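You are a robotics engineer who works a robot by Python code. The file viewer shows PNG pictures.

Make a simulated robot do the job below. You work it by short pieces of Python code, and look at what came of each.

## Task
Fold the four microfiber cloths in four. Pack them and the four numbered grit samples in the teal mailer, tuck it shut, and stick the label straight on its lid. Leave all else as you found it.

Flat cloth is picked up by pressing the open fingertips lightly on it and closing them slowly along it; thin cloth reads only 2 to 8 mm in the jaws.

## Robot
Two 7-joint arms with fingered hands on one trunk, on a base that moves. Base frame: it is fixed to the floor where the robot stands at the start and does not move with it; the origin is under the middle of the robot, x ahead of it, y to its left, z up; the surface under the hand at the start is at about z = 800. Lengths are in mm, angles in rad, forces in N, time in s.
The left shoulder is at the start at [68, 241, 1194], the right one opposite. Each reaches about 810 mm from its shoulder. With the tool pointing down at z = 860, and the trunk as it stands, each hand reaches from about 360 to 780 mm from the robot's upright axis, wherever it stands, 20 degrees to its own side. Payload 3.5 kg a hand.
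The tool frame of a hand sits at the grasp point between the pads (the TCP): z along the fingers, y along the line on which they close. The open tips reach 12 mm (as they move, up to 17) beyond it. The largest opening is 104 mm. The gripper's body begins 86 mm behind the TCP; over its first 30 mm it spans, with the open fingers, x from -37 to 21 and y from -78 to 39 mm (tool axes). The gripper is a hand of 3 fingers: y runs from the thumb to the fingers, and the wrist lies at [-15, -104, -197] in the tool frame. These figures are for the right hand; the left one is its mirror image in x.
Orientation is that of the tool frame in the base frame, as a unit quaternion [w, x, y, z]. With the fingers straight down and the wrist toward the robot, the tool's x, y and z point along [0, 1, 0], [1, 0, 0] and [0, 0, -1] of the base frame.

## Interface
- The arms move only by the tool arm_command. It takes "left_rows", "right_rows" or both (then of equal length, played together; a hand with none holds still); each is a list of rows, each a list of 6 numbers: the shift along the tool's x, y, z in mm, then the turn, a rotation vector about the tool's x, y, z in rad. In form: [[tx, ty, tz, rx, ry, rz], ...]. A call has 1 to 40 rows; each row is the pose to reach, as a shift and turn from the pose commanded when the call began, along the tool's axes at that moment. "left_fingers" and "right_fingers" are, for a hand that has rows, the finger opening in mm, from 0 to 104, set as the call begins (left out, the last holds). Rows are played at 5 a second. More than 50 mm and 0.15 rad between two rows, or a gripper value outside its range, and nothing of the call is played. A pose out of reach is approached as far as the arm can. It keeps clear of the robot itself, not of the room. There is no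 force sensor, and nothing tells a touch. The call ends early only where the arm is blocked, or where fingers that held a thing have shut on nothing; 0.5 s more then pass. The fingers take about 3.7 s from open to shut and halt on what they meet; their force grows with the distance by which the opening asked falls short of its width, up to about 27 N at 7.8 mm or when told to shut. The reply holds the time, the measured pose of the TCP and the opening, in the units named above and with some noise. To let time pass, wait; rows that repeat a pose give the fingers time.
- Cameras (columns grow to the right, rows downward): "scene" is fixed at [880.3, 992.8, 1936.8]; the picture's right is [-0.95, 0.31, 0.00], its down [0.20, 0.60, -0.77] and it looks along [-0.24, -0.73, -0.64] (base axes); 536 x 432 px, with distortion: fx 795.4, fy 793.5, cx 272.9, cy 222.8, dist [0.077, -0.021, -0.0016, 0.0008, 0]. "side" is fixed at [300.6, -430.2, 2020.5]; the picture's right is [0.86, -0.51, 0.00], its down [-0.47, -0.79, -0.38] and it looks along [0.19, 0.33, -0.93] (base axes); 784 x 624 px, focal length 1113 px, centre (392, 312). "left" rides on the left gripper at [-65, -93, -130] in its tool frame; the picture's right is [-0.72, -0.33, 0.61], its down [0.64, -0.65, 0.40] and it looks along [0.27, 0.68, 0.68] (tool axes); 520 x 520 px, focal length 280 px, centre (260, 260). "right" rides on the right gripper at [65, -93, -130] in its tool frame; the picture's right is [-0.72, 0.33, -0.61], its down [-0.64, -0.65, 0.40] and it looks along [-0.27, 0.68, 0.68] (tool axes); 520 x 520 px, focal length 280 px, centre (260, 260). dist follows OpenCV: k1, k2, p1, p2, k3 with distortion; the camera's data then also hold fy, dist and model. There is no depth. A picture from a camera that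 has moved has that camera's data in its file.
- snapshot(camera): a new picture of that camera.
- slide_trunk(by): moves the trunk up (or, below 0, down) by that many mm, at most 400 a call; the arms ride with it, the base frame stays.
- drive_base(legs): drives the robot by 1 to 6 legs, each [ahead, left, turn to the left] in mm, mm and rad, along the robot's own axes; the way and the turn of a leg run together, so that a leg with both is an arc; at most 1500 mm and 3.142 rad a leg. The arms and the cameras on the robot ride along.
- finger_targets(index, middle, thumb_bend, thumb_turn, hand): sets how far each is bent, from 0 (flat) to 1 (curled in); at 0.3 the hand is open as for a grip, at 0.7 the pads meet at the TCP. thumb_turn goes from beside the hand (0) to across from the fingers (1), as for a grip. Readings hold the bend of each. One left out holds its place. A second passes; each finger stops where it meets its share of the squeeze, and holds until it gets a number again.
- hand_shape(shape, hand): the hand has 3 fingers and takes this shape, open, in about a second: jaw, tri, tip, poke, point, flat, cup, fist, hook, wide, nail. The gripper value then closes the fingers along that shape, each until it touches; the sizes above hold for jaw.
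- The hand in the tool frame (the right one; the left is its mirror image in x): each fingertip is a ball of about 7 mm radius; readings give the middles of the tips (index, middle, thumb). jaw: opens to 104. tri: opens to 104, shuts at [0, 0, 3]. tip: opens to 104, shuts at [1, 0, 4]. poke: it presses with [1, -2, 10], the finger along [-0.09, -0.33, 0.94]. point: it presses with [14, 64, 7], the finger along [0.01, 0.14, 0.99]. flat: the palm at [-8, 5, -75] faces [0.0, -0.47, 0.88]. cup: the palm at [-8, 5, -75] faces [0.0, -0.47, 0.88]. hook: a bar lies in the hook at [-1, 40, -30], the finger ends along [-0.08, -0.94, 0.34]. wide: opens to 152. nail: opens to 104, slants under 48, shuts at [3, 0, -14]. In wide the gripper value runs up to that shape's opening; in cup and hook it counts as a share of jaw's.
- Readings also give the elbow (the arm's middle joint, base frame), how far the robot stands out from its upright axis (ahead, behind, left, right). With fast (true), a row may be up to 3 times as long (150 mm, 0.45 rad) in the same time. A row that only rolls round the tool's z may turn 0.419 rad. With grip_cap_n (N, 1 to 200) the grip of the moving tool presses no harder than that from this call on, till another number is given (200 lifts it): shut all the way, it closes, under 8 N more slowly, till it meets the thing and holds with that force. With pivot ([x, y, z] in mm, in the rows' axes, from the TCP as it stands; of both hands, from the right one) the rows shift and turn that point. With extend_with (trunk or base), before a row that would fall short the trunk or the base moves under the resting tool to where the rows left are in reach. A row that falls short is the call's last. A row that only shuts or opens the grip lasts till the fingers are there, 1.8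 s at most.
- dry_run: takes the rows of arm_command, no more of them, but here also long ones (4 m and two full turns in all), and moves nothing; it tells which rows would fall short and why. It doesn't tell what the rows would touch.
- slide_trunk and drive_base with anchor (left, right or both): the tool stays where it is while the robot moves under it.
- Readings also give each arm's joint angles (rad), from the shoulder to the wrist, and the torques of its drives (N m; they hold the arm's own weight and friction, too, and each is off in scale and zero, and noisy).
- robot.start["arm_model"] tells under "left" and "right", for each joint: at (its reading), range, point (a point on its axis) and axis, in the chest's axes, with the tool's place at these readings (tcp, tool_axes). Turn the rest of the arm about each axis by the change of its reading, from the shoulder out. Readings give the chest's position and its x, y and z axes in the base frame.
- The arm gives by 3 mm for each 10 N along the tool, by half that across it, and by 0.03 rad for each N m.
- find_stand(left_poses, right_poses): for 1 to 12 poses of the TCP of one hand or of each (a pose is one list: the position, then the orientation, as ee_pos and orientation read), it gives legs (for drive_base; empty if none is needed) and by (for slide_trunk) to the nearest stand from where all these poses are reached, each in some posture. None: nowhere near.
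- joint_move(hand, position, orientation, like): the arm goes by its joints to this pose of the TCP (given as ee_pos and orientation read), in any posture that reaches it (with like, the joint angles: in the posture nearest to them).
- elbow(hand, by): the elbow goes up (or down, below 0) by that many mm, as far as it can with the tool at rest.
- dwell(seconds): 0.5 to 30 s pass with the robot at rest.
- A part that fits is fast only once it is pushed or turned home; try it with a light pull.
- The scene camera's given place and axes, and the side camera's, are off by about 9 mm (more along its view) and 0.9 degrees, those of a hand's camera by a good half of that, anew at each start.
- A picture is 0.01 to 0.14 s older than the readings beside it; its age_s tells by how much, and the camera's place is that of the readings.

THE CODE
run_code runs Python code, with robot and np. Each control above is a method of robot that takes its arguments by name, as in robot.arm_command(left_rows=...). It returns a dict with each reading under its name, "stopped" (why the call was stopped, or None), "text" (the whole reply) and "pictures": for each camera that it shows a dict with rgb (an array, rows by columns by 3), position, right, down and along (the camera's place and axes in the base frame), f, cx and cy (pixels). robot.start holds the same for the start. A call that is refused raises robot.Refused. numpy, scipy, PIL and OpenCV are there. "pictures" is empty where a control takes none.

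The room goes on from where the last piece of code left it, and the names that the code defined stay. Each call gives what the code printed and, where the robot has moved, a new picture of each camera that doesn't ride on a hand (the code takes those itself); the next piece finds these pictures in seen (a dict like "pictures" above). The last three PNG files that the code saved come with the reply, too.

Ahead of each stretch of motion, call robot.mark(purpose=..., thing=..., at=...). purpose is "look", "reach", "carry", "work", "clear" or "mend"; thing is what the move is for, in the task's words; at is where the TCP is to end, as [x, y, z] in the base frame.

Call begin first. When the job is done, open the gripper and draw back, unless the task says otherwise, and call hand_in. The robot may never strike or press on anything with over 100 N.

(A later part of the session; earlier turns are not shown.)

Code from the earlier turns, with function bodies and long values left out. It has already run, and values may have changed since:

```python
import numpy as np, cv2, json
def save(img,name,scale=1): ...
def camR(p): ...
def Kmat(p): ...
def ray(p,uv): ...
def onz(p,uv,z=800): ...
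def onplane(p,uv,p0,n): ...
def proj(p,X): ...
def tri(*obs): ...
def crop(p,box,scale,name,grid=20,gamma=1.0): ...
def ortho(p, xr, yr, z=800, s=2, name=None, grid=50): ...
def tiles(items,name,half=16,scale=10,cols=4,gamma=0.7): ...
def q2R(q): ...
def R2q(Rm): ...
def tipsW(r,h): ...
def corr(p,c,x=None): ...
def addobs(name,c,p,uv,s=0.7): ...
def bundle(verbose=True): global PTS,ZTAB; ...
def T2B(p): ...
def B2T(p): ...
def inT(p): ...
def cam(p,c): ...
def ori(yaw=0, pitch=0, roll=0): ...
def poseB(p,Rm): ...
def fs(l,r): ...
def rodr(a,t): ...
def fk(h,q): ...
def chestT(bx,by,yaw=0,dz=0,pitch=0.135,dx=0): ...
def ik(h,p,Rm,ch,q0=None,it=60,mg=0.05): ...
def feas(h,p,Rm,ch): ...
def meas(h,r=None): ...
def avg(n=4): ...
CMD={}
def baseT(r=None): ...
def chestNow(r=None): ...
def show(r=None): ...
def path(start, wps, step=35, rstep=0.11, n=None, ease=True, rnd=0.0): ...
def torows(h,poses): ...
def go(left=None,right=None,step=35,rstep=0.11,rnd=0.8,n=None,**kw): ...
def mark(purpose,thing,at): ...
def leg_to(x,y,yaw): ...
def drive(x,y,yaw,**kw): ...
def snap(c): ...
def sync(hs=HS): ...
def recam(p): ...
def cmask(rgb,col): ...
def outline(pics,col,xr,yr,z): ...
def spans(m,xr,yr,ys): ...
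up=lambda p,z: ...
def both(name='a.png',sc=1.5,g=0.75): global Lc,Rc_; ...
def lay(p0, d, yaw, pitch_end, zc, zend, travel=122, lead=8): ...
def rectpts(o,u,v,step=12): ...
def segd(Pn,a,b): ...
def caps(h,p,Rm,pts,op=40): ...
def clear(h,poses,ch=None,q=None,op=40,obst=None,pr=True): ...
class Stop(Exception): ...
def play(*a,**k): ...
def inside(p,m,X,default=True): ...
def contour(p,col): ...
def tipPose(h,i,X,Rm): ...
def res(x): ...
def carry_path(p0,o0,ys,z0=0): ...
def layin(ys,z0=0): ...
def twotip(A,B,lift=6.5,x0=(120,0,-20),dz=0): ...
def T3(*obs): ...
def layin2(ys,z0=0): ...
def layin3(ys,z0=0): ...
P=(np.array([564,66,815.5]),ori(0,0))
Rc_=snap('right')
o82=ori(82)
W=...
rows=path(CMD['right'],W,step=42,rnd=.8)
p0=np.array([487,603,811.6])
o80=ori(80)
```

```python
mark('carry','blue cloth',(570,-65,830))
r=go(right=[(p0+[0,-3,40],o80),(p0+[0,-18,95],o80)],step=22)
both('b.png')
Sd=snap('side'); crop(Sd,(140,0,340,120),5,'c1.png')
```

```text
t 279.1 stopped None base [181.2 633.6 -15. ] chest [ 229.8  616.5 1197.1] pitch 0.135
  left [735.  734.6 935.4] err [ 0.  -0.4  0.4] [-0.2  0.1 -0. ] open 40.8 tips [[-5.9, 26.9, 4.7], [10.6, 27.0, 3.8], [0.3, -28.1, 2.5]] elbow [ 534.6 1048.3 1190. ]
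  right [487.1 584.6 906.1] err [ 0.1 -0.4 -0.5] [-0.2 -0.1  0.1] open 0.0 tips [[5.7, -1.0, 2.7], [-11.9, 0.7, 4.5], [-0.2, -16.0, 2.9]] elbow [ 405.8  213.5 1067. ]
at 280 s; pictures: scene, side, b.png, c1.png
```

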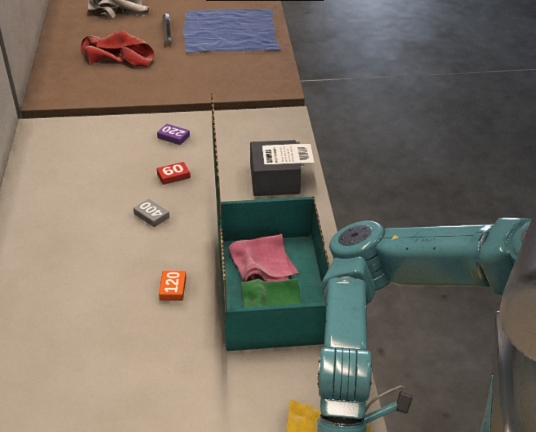

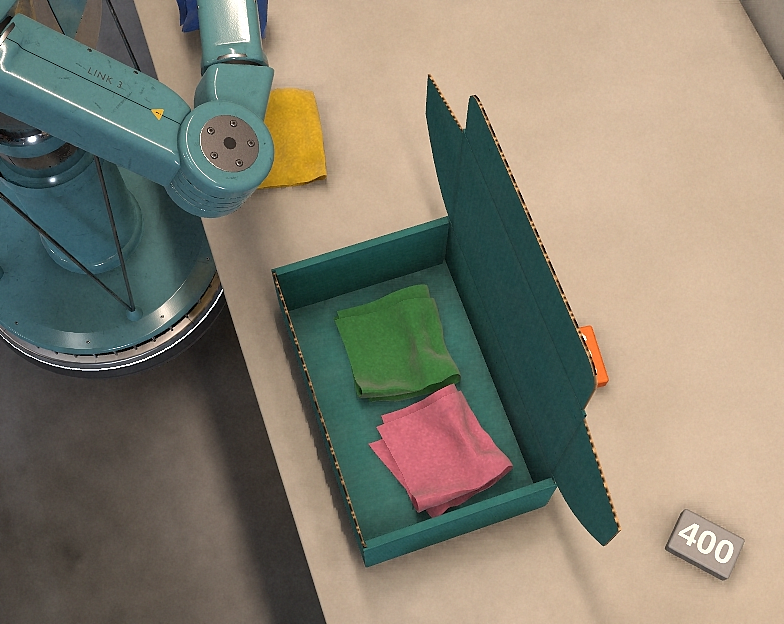

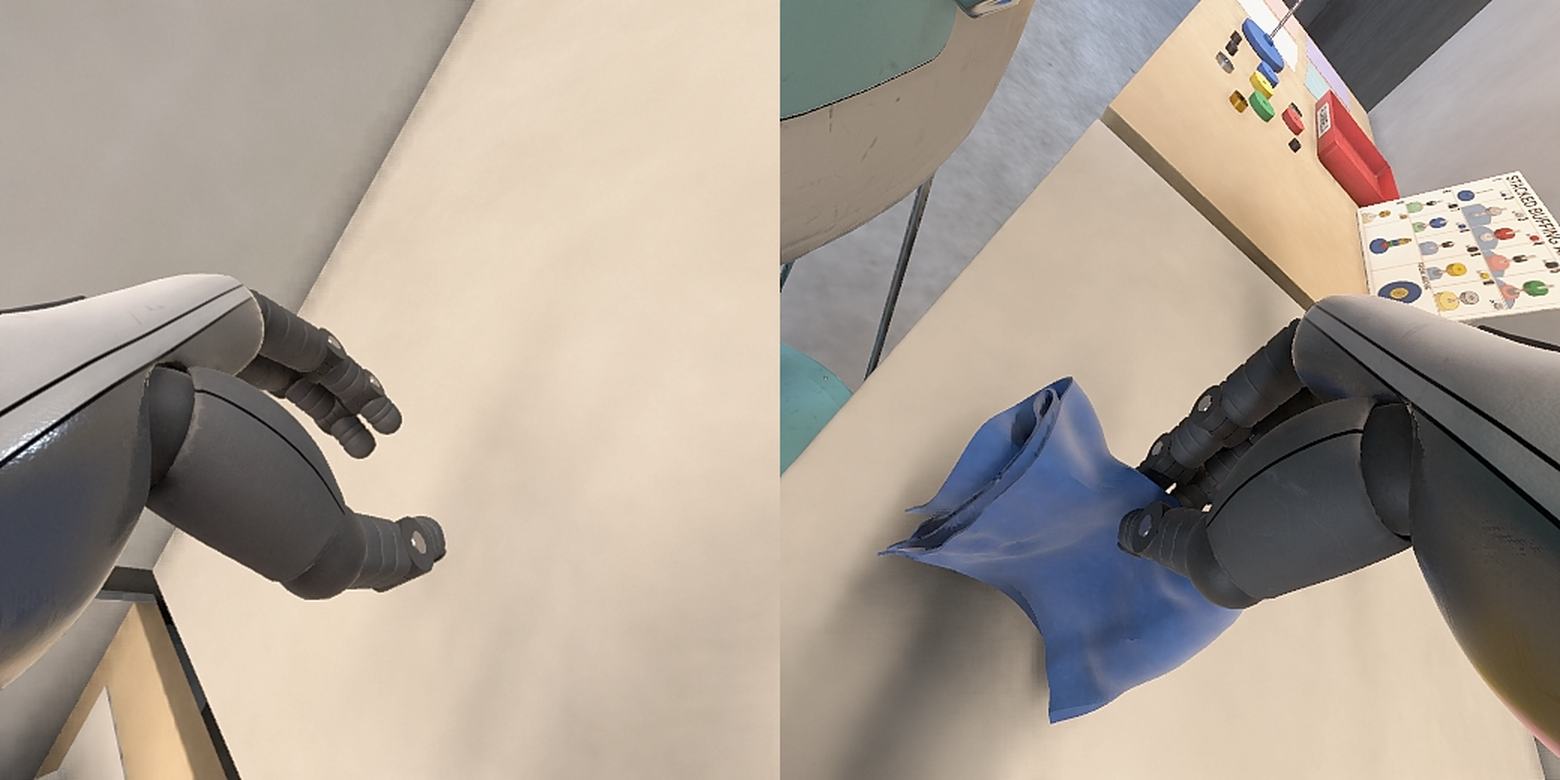

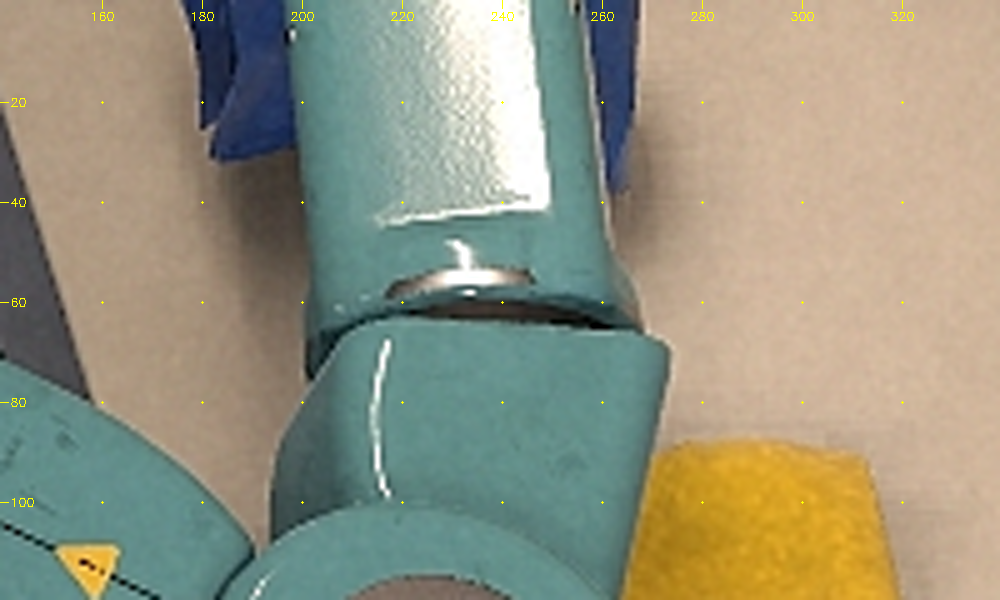

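```python
W=[(np.array([490,545,965.]),ori(76)),(np.array([498,380,1035.]),ori(52)),(np.array([503,200,1055.]),ori(22)),(np.array([503,40,1050.]),ori(4)),(np.array([503,-62,1025.]),ori(0)),(np.array([503,-64,995.]),ori(0))]
rows=path(CMD['right'],W,step=36,rnd=.8)
print(len(rows)); print(clear('right',rows[::2],op=0)[0])
r=play(right=rows)
both('b.png')
Sc=snap('scene'); Sd=snap('side')
crop(Sc,(240,140,350,290),7,'c1.png')
```

```text
22
right clear {'lid': (88, 'palm', 7), 'walls': (109, 'thumb', 10), 'disp': (245, 'fing', 10)} ikerr 0.1
{'lid': (88, 'palm', 7), 'walls': (109, 'thumb', 10), 'disp': (245, 'fing', 10)}
t 285.0 stopped None base [181.2 633.6 -15. ] chest [ 230.   616.5 1196.2] pitch 0.136
  left [735.  734.6 935.4] err [ 0.  -0.4  0.4] [-0.2  0.1 -0. ] open 40.8 tips [[-5.9, 26.9, 4.7], [10.6, 27.0, 3.8], [0.3, -28.1, 2.5]] elbow [ 534.6 1048.3 1189. ]
  right [502.9 -63.7 995.9] err [-0.1  0.3  0.9] [0.  0.  0.2] open 0.0 tips [[6.2, -1.6, 2.9], [-11.7, 1.4, 5.1], [-2.9, -16.2, 2.8]] elbow [ 166.3   77.3 1179. ]
at 285 s; pictures: scene, side, b.png, c1.png
```

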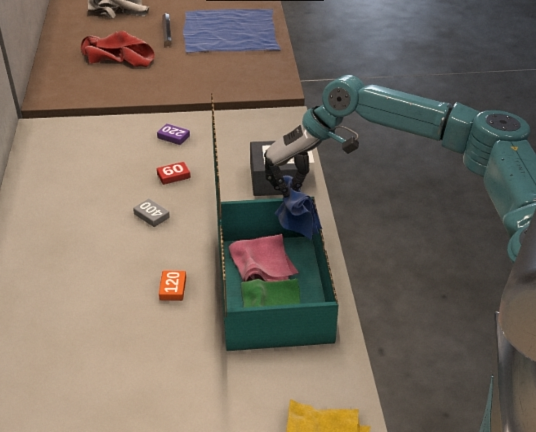

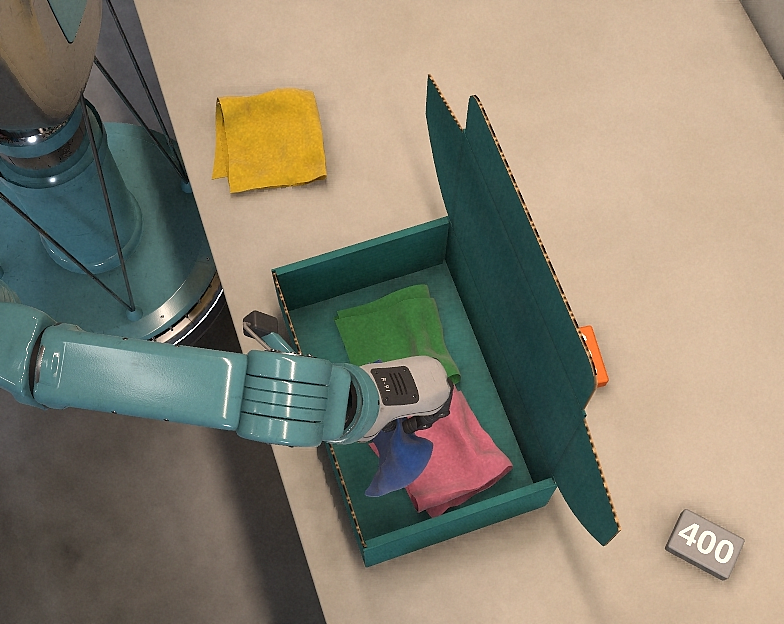

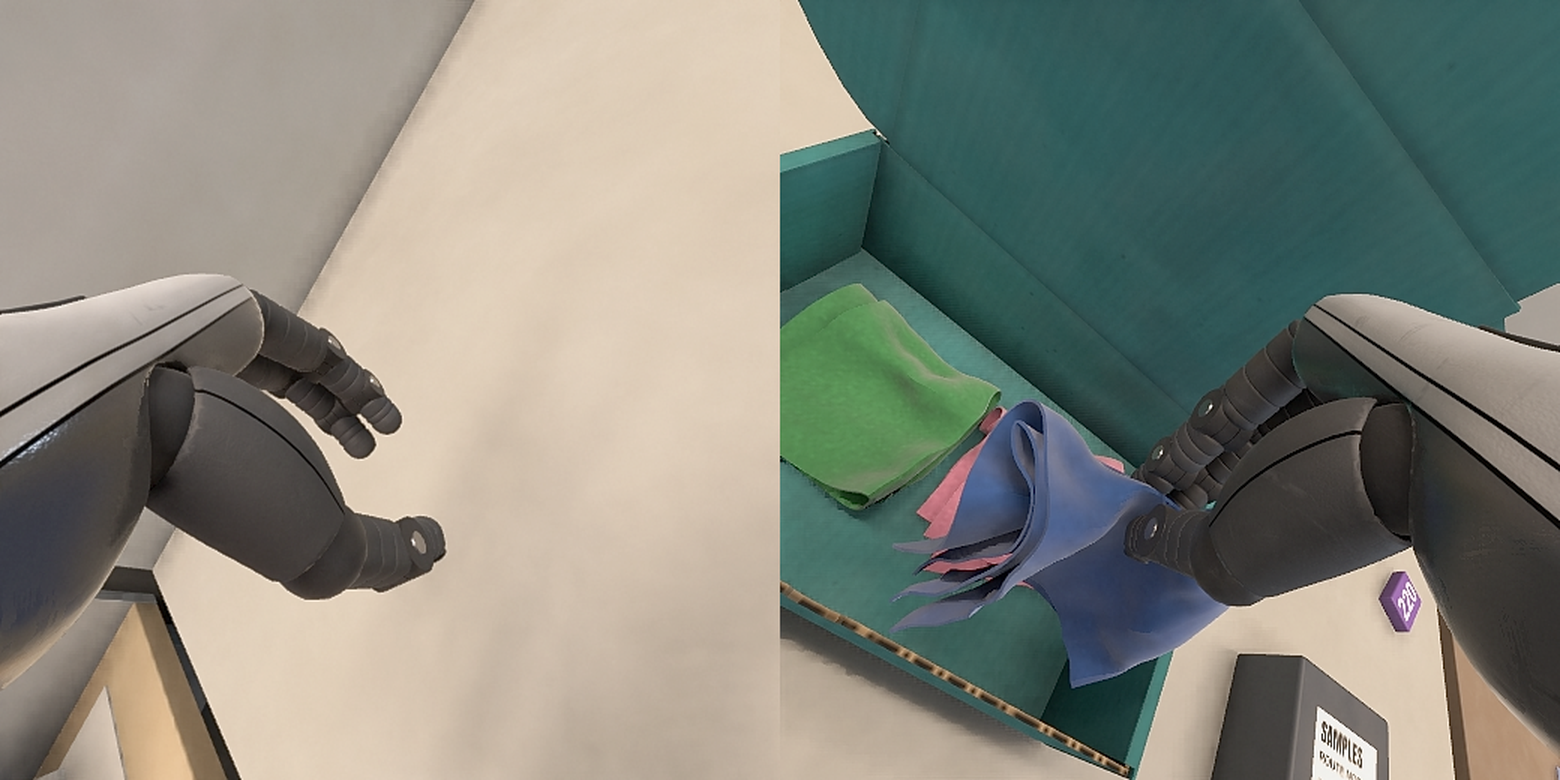

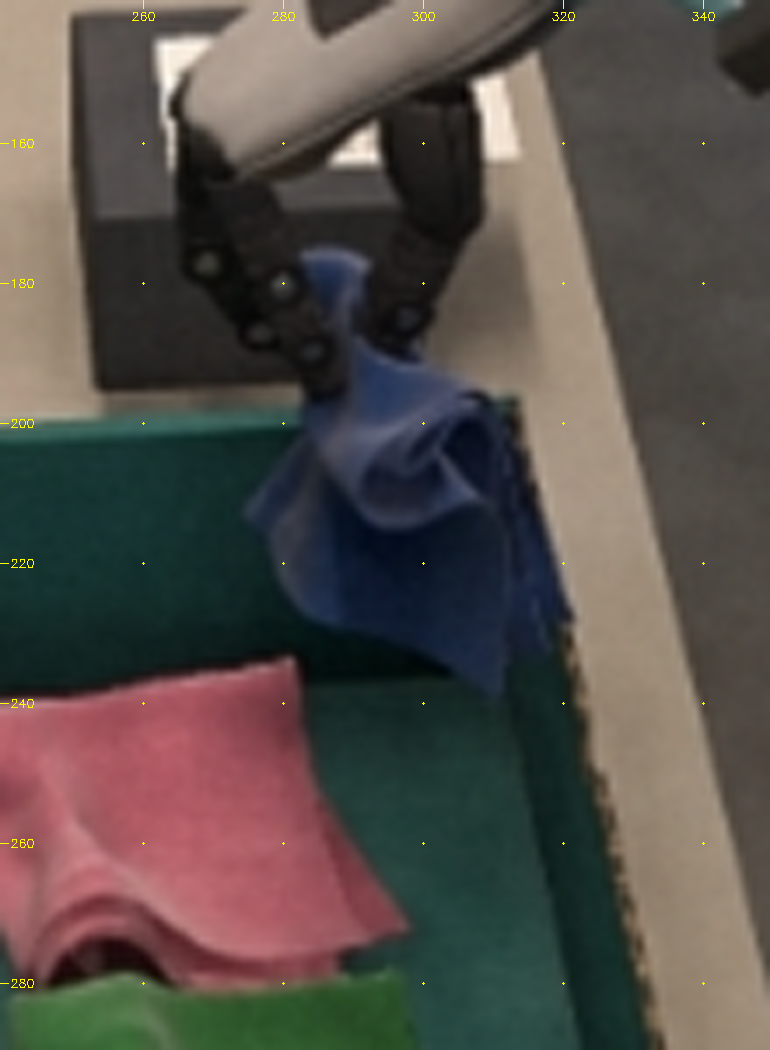

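```python
print(tri((Sc,(311,239)),(Rc_,(75,364))), tri((Sc,(321,228)),(Rc_,(75,420))))
ys=-64
W=[(np.array([503,ys,965.]),ori(0)),(np.array([500,ys,930.]),ori(0)),(np.array([506,ys,908.]),ori(0)),
   (np.array([527,ys,884.]),ori(0,2)),(np.array([549,ys,860.]),ori(0,3)),(np.array([565,ys,843.]),ori(0,3)),(np.array([570,ys,834.]),ori(0,2))]
r=go(right=W,step=18,rnd=.6)
Sc=snap('scene'); Rc_=snap('right')
ortho(Rc_,(430,640),(-160,60),z=812,s=4,name='o1.png')
ortho(Sc,(430,640),(-160,60),z=812,s=4,name='o2.png')
```

```text
(array([457. ,  -4.7, 919.2]), [0.1, 0.1]) (array([434.6, -23.1, 930. ]), [0.8, 0.8])
t 288.2 stopped None base [181.2 633.6 -15. ] chest [ 229.7  616.6 1197.3] pitch 0.135
  left [734.9 734.6 935.5] err [-0.1 -0.4  0.5] [-0.2  0.1 -0. ] open 40.8 tips [[-5.9, 26.9, 4.7], [10.6, 27.0, 3.8], [0.3, -28.1, 2.5]] elbow [ 534.6 1048.3 1190. ]
  right [569.6 -64.2 835.1] err [-0.4 -0.2  1.1] [ 0.1 -0.3 -0.1] open 0.0 tips [[6.2, -1.6, 2.9], [-11.7, 1.4, 5.1], [-2.9, -16.2, 2.8]] elbow [ 256.2   96.9 1110. ]
at 288 s; pictures: scene, side, o1.png, o2.png
```

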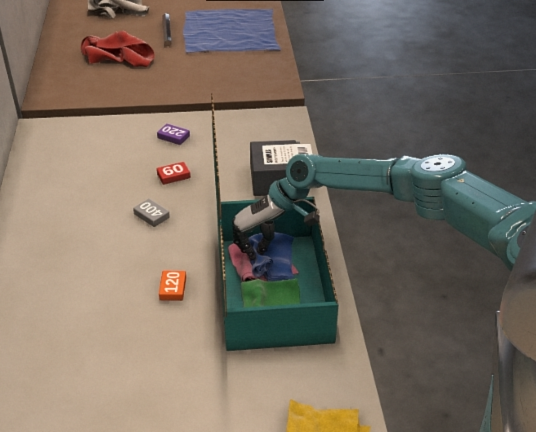

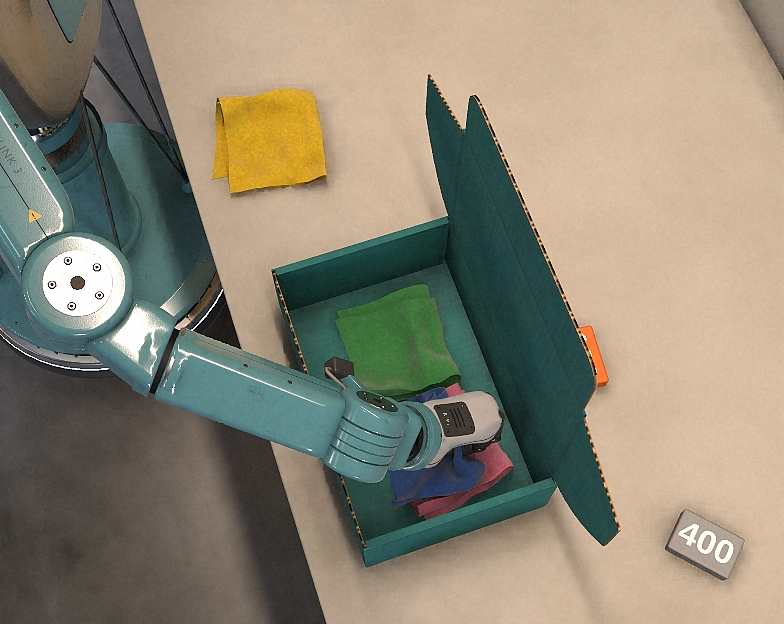

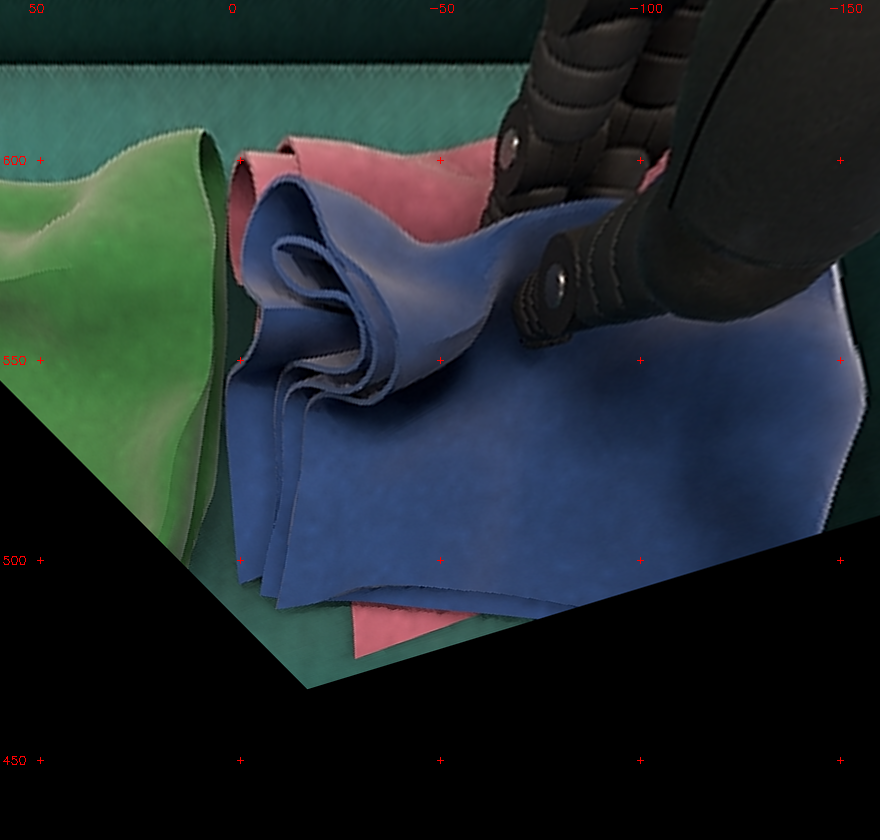

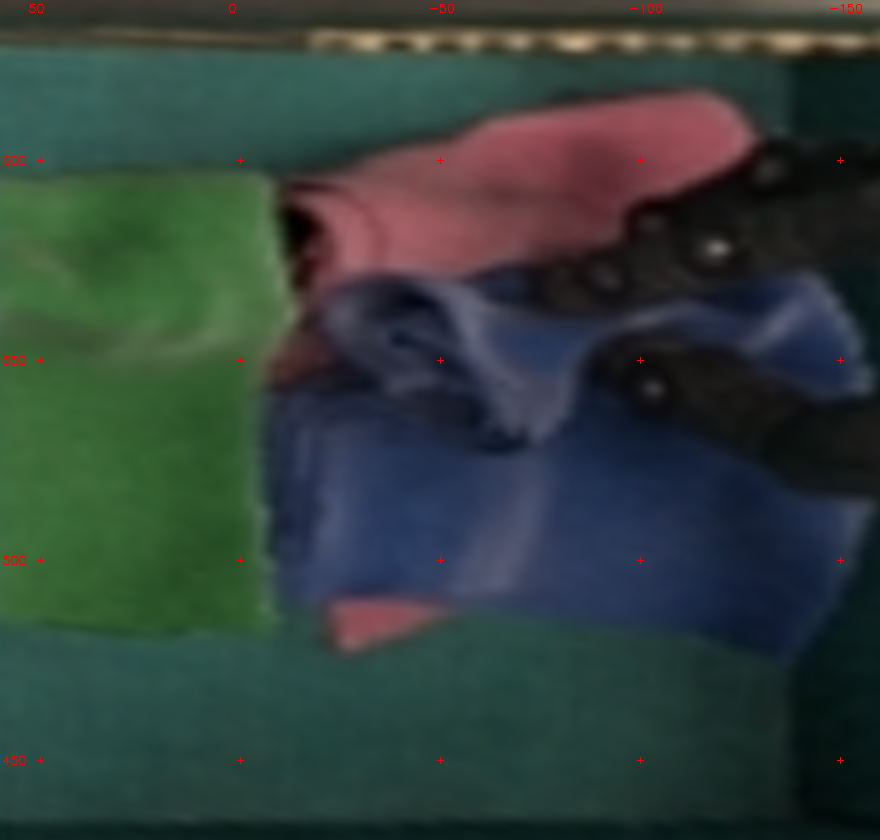

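```python
P=(np.array([589,ys,836.]),ori(0,8))
print(clear('right',[P],op=24)[0])
r=go(right=[(np.array([580,ys,841.]),ori(0,6)),P],step=8,rnd=.6)
Sc=snap('scene'); Rc_=snap('right')
ortho(Rc_,(430,640),(-160,60),z=812,s=4,name='o1.png')
ortho(Sc,(430,640),(-160,60),z=812,s=4,name='o2.png')
```

```text
right clear {'lid': (-4, 'fing2', 0), 'walls': (44, 'cam', 0), 'disp': (188, 'wrist', 0)} ikerr 0.1
{'lid': (-4, 'fing2', 0), 'walls': (44, 'cam', 0), 'disp': (188, 'wrist', 0)}
t 289.4 stopped None base [181.2 633.6 -15. ] chest [ 229.8  616.6 1197.2] pitch 0.135
  left [735.  734.6 935.4] err [ 0.  -0.4  0.4] [-0.2  0.1 -0. ] open 40.8 tips [[-5.9, 26.9, 4.7], [10.6, 27.0, 3.8], [0.3, -28.1, 2.5]] elbow [ 534.6 1048.3 1190. ]
  right [588.5 -64.5 837.2] err [-0.5 -0.5  1.2] [-0.2  0.2  0.2] open 0.0 tips [[6.2, -1.6, 2.9], [-11.7, 1.4, 5.1], [-2.9, -16.2, 2.8]] elbow [ 260.7   99.9 1101. ]
at 290 s; pictures: scene, side, o1.png, o2.png
```

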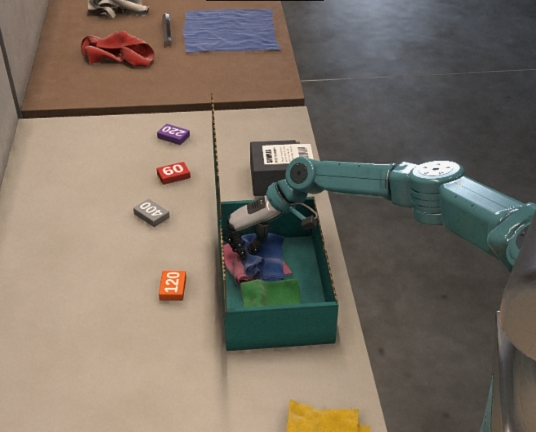

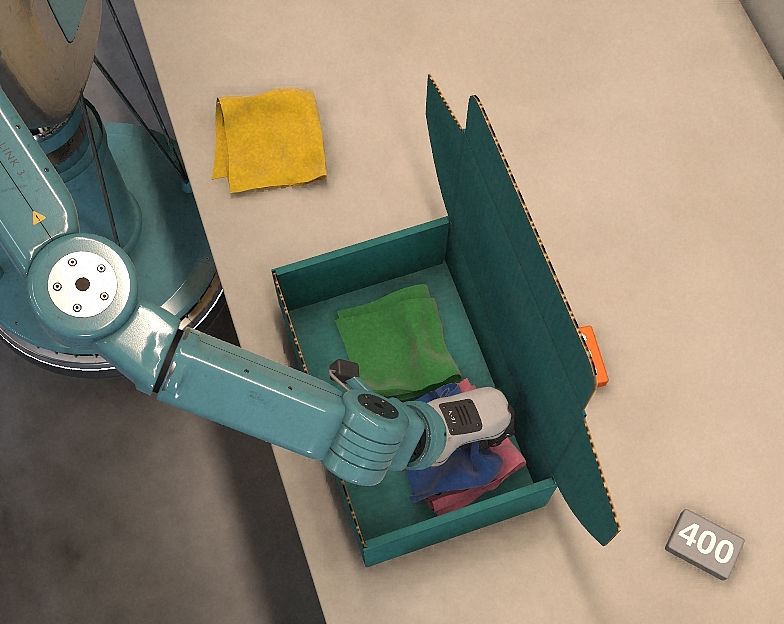

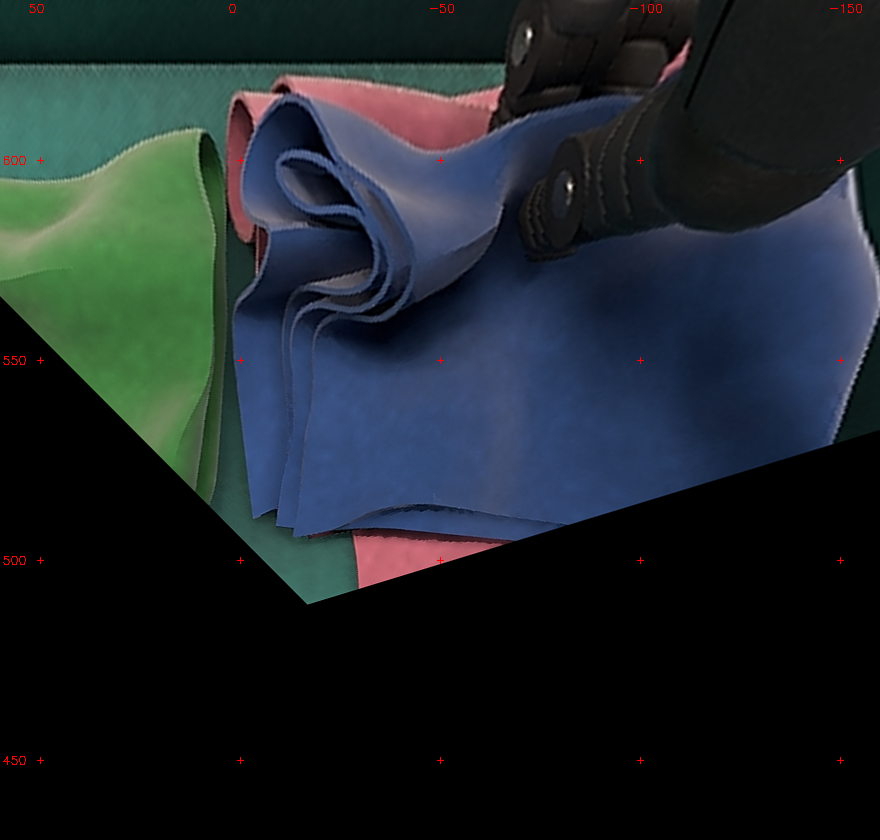

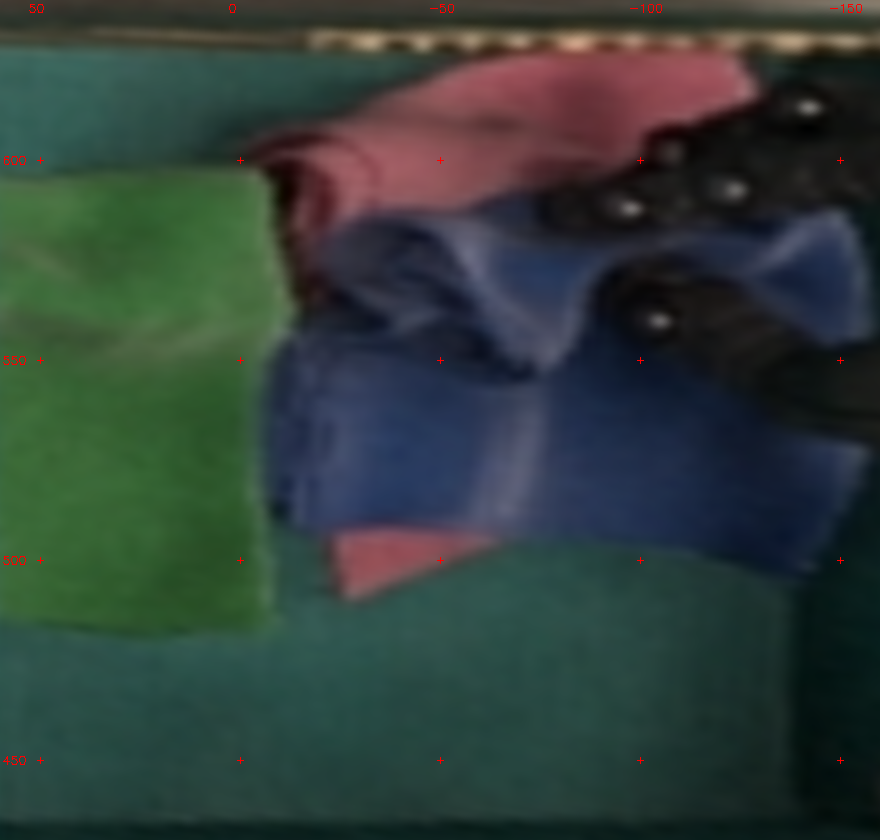

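```python
P=(np.array([566,ys,819.]),ori(0,0))
r=go(right=[(np.array([574,ys,833.]),ori(0,3)),P],step=9,rnd=.6)
mark('clear','blue cloth',(540,-60,930))
r=play(right=[P]*8+path(P,[(np.array([562,ys,868.]),ori(0,1))],n=4),rf=48)
Sc=snap('scene'); Rc_=snap('right')
ortho(Rc_,(430,640),(-160,60),z=812,s=4,name='o1.png')
ortho(Sc,(430,640),(-160,60),z=812,s=4,name='o2.png')
```

```text
t 290.8 stopped None base [181.2 633.6 -15. ] chest [ 229.5  617.  1197.3] pitch 0.135
  left [734.9 735.  935.3] err [-0.1 -0.   0.3] [-0.2  0.1 -0. ] open 40.8 tips [[-5.9, 26.9, 4.7], [10.6, 27.0, 3.8], [0.3, -28.1, 2.5]] elbow [ 534.6 1048.3 1190. ]
  right [567.5 -65.3 824.5] err [ 1.5 -1.3  5.5] [-0.1 -0.2  0.1] open 0.0 tips [[6.2, -1.6, 2.9], [-11.7, 1.4, 5.1], [-2.9, -16.2, 2.8]] elbow [ 266.5  101.2 1105. ]
t 295.8 stopped None base [181.2 633.6 -15. ] chest [ 229.8  616.6 1197.2] pitch 0.135
  left [735.  734.6 935.4] err [ 0.  -0.4  0.4] [-0.2  0.1 -0. ] open 40.8 tips [[-5.9, 26.9, 4.7], [10.6, 27.0, 3.8], [0.3, -28.1, 2.5]] elbow [ 534.6 1048.3 1190. ]
  right [562.  -64.1 868.7] err [ 0.  -0.1  0.7] [-0.2  0.2  0.1] open 47.8 tips [[6.8, 30.4, 3.7], [-11.2, 30.4, 3.9], [0.1, -32.1, 3.0]] elbow [ 239.8   88.2 1128. ]
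at 296 s; pictures: scene, side, o1.png, o2.png
```

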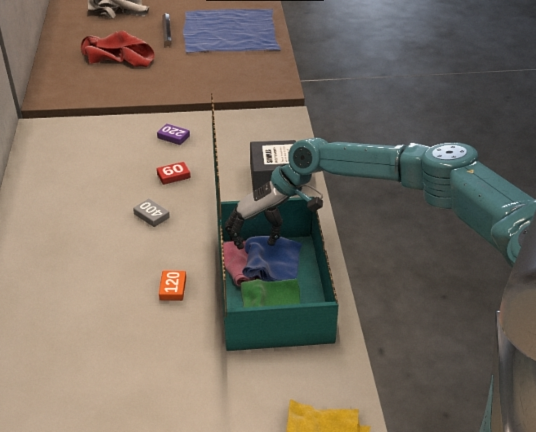

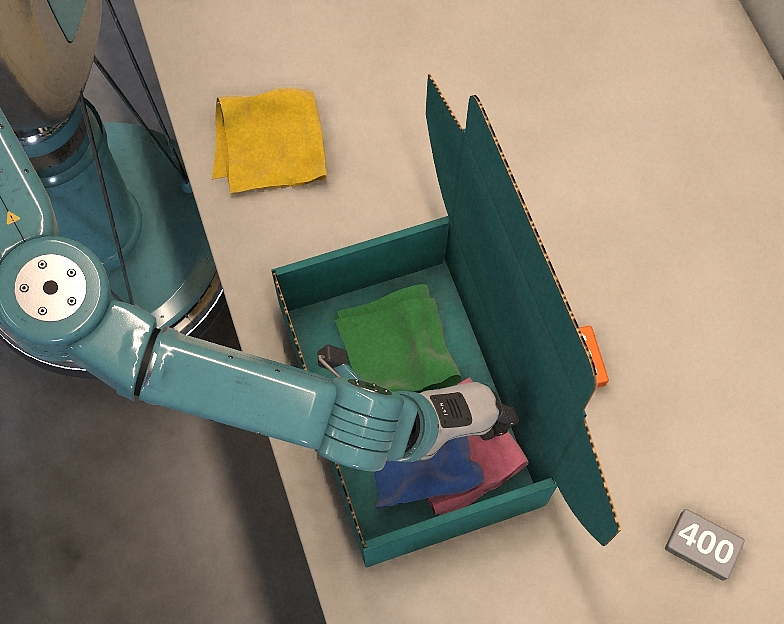

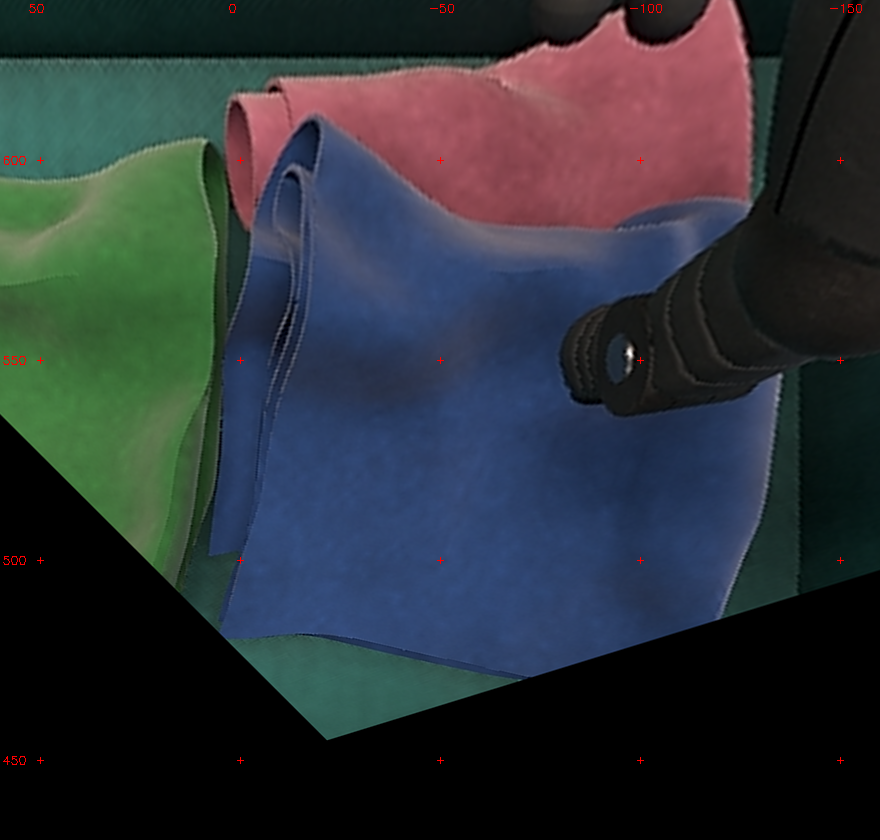

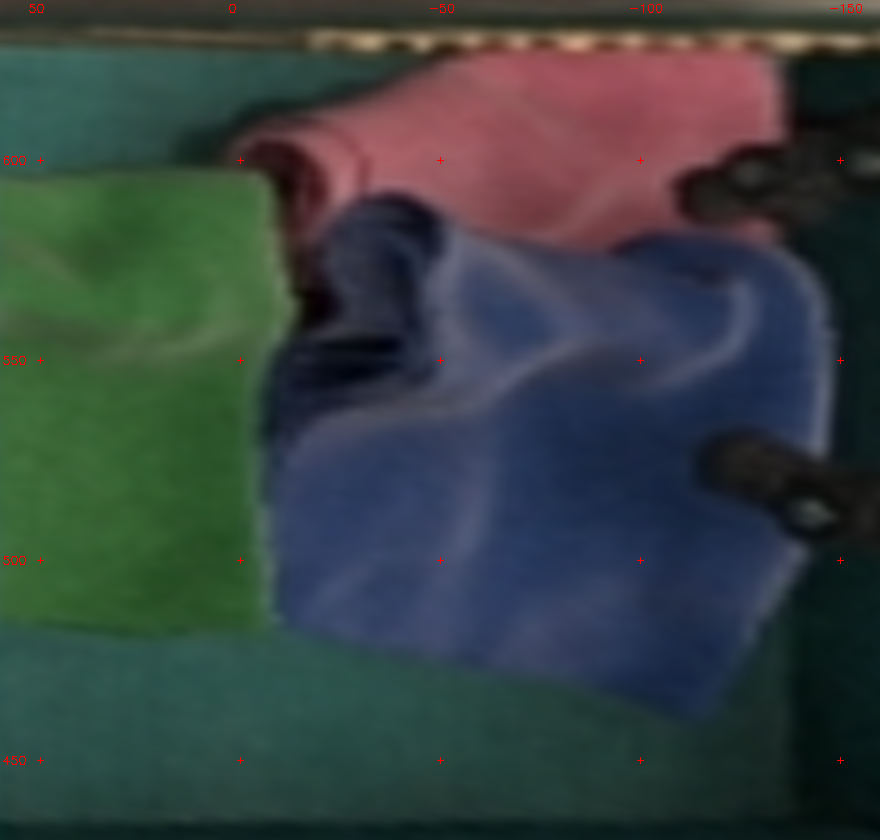

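```python
mark('reach','yellow cloth',(485,406,811.6))
o81=ori(81)
W=[(np.array([543,-55,930.]),ori(2,1)),(np.array([512,40,968.]),ori(20)),(np.array([495,200,965.]),ori(55)),(np.array([486,330,925.]),ori(77)),(np.array([484,398,875.]),o81)]
rows=path(CMD['right'],W,step=40,rnd=.8)
print(len(rows)); print(clear('right',rows[::2],op=44)[0])
r=play(right=rows,rf=40)
Rc_=snap('right'); Sd=snap('side'); Sc=snap('scene')
ortho(Rc_,(380,600),(280,490),z=808,s=4,name='o1.png')
ortho(Sd,(425,640),(-160,160),z=812,s=3.5,name='o3.png')
```

```text
18
right clear {'lid': (14, 'fing2', 0), 'walls': (43, 'fing', 4), 'disp': (218, 'wrist', 0)} ikerr 0.2
{'lid': (14, 'fing2', 0), 'walls': (43, 'fing', 4), 'disp': (218, 'wrist', 0)}
t 299.9 stopped None base [181.2 633.6 -15. ] chest [ 230.   616.4 1196.4] pitch 0.136
  left [735.  734.5 935.6] err [-0.  -0.5  0.6] [-0.2  0.1 -0. ] open 40.8 tips [[-5.9, 26.9, 4.7], [10.6, 27.0, 3.8], [0.3, -28.1, 2.5]] elbow [ 534.6 1048.3 1189. ]
  right [483.9 397.9 874.8] err [-0.1 -0.1 -0.2] [-0.3 -0.  -0.2] open 39.6 tips [[5.8, 26.9, 3.5], [-11.1, 27.0, 3.9], [-0.2, -27.5, 2.8]] elbow [ 278.   104.8 1102. ]
at 300 s; pictures: scene, side, o1.png, o3.png
```

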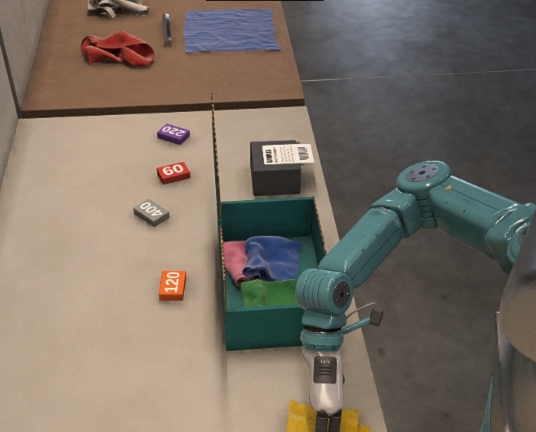

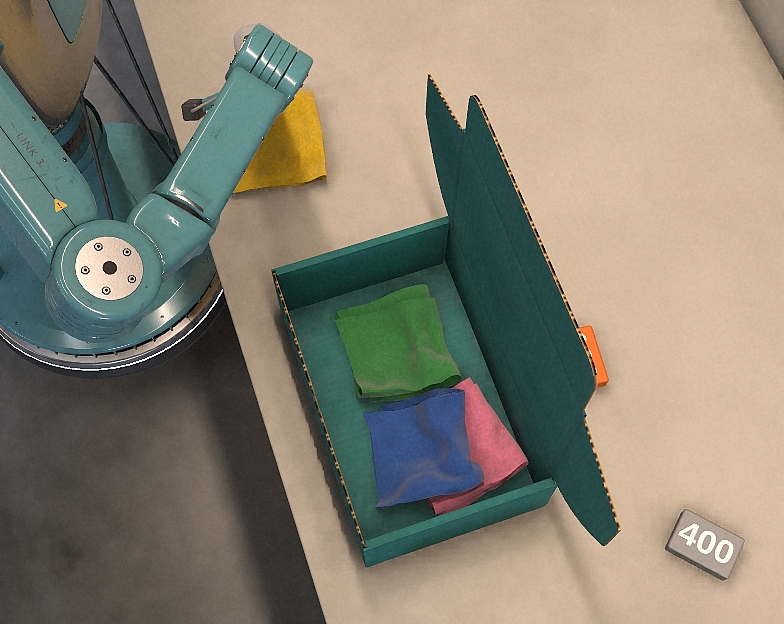

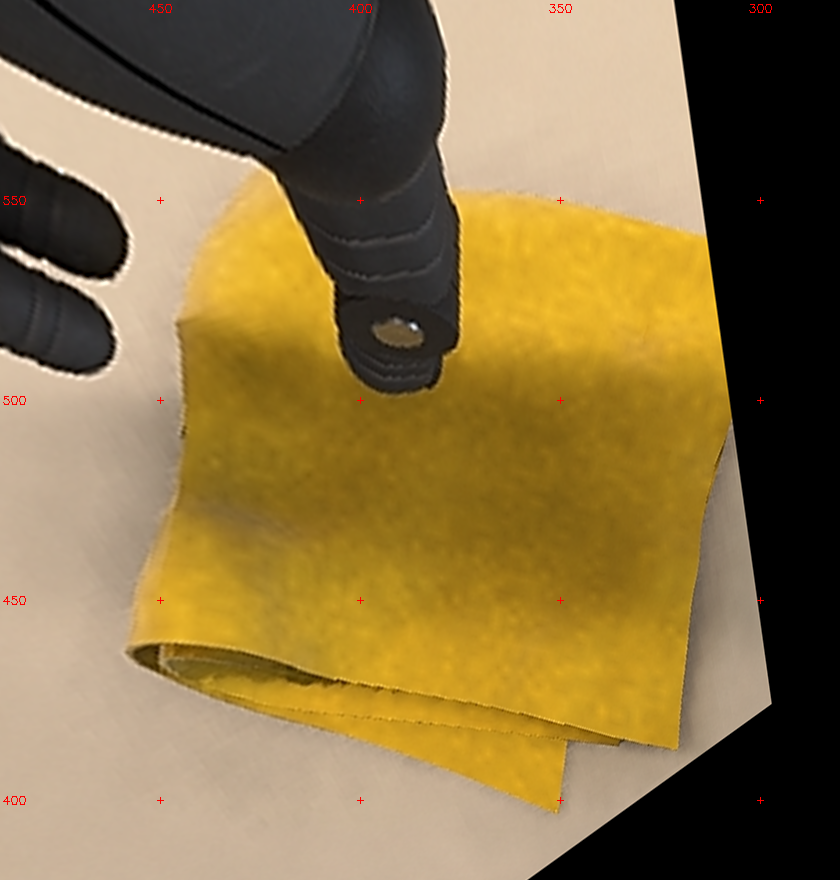

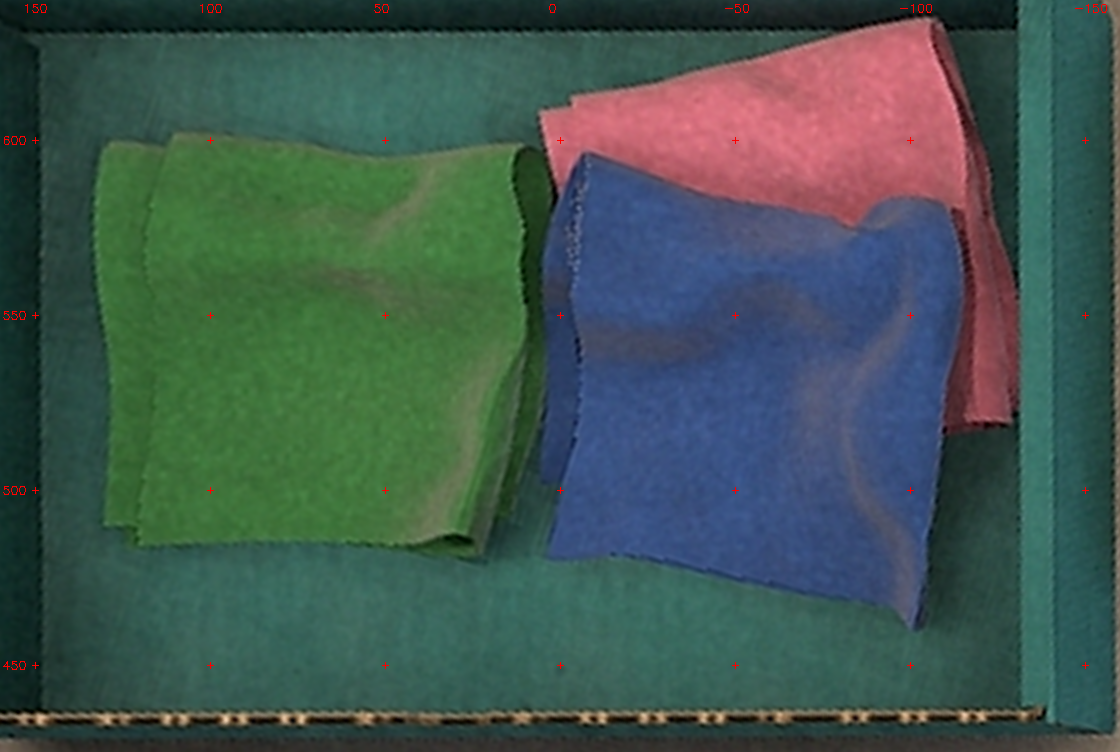

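```python
p0=np.array([485,405,811.6])
r=go(right=[(p0+[0,0,14],o81),(p0,o81)],step=20,rnd=0)
r=play(right=[(p0,o81)]*8,rf=0)
both('b.png')
```

```text
t 301.2 stopped None base [181.2 633.6 -15. ] chest [ 229.6  616.6 1196.5] pitch 0.135
  left [734.7 734.8 935.7] err [-0.3 -0.2  0.7] [-0.2  0.1 -0. ] open 40.8 tips [[-5.9, 26.9, 4.7], [10.6, 27.0, 3.8], [0.3, -28.1, 2.5]] elbow [ 534.6 1048.3 1189. ]
  right [485.2 405.3 813.7] err [0.2 0.3 2.1] [-0.2 -0.1 -0.2] open 39.8 tips [[5.8, 26.4, 3.9], [-11.1, 27.0, 3.9], [-0.2, -27.5, 2.8]] elbow [ 281.3  117.8 1074. ]
t 305.3 stopped None base [181.2 633.6 -15. ] chest [ 229.6  616.7 1196.4] pitch 0.135
  left [734.7 734.8 935.6] err [-0.3 -0.2  0.6] [-0.2  0.1 -0. ] open 40.8 tips [[-5.9, 26.9, 4.7], [10.6, 27.0, 3.8], [0.3, -28.1, 2.5]] elbow [ 534.6 1048.3 1189. ]
  right [485.3 405.7 815. ] err [0.3 0.7 3.4] [-0.2 -0.1 -0.2] open 0.0 tips [[6.7, 1.2, 2.9], [-11.6, 0.4, 4.1], [-2.2, -16.3, 4.1]] elbow [ 281.6  116.8 1074. ]
at 305 s; pictures: scene, side, b.png
```

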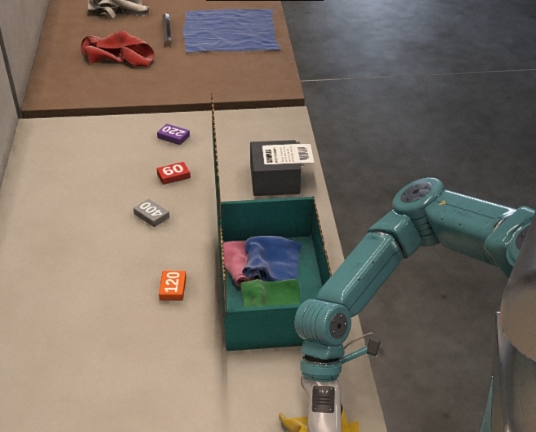

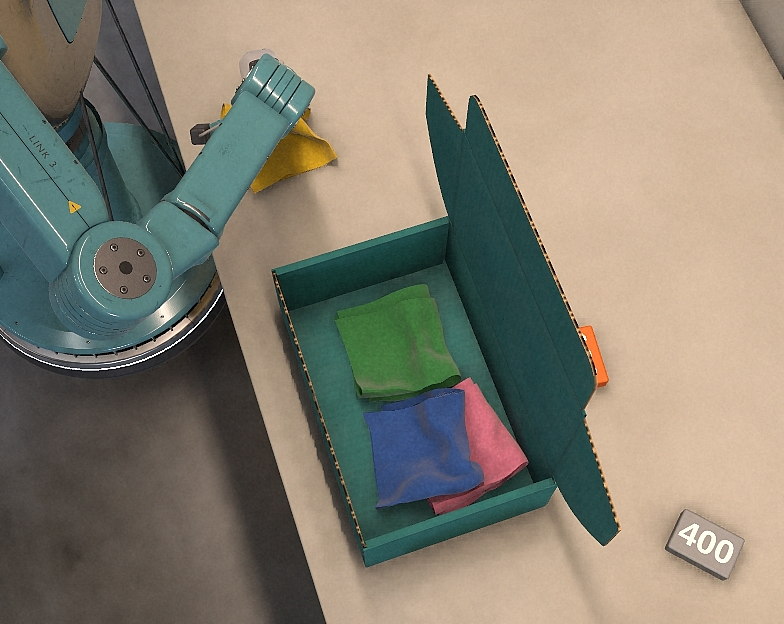

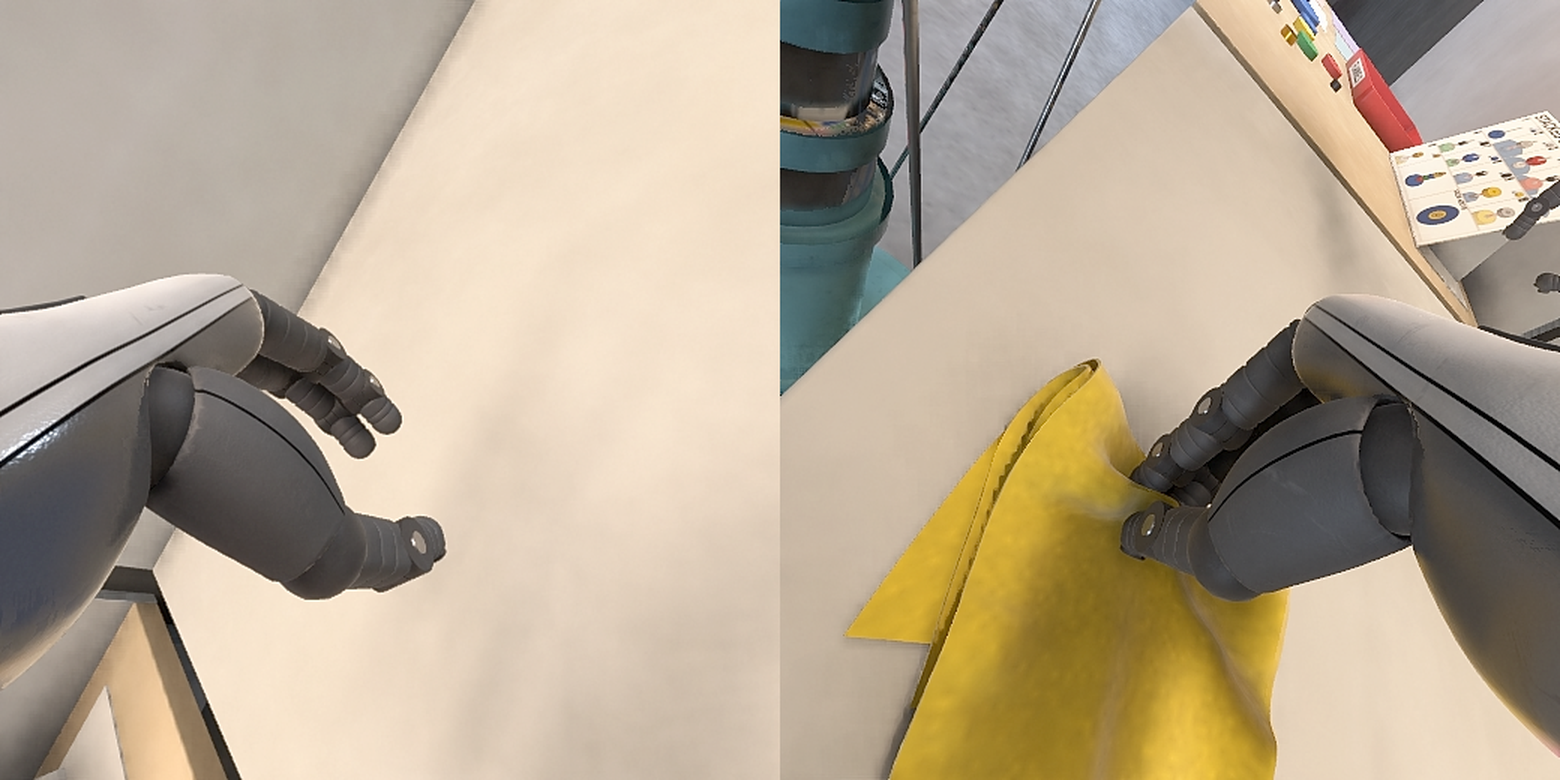

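```python
mark('carry','yellow cloth',(566,62,820))
W=[(p0+[0,-3,40],o81),(p0+[2,-18,120],ori(74)),(np.array([495,330,1010.]),ori(55)),(np.array([503,200,1050.]),ori(22)),(np.array([505,85,1045.]),ori(3)),(np.array([505,62,1010.]),ori(0))]
rows=path(CMD['right'],W,step=30,rnd=.8)
print(len(rows)); print(clear('right',rows[::2],op=0)[0])
r=play(right=rows)
both('b.png')
Sc=snap('scene'); Sd=snap('side')
crop(Sc,(250,170,360,320),7,'c1.png')
```

```text
20
right clear {'lid': (87, 'palm', 9), 'walls': (113, 'fore', 0), 'disp': (370, 'fing', 9)} ikerr 0.1
{'lid': (87, 'palm', 9), 'walls': (113, 'fore', 0), 'disp': (370, 'fing', 9)}
t 309.9 stopped None base [181.2 633.6 -15. ] chest [ 230.1  616.4 1196.3] pitch 0.136
  left [735.  734.6 935.4] err [ 0.  -0.4  0.4] [-0.2  0.1 -0. ] open 40.8 tips [[-5.9, 26.9, 4.7], [10.6, 27.0, 3.8], [0.3, -28.1, 2.5]] elbow [ 534.6 1048.3 1189. ]
  right [ 504.4   62.3 1010.6] err [-0.6  0.3  0.6] [-0.2 -0.  -0. ] open 0.0 tips [[5.4, -1.7, 3.4], [-10.8, 2.2, 5.1], [-4.2, -14.9, 3.1]] elbow [ 122.1   83.  1201. ]
at 310 s; pictures: scene, side, b.png, c1.png
```

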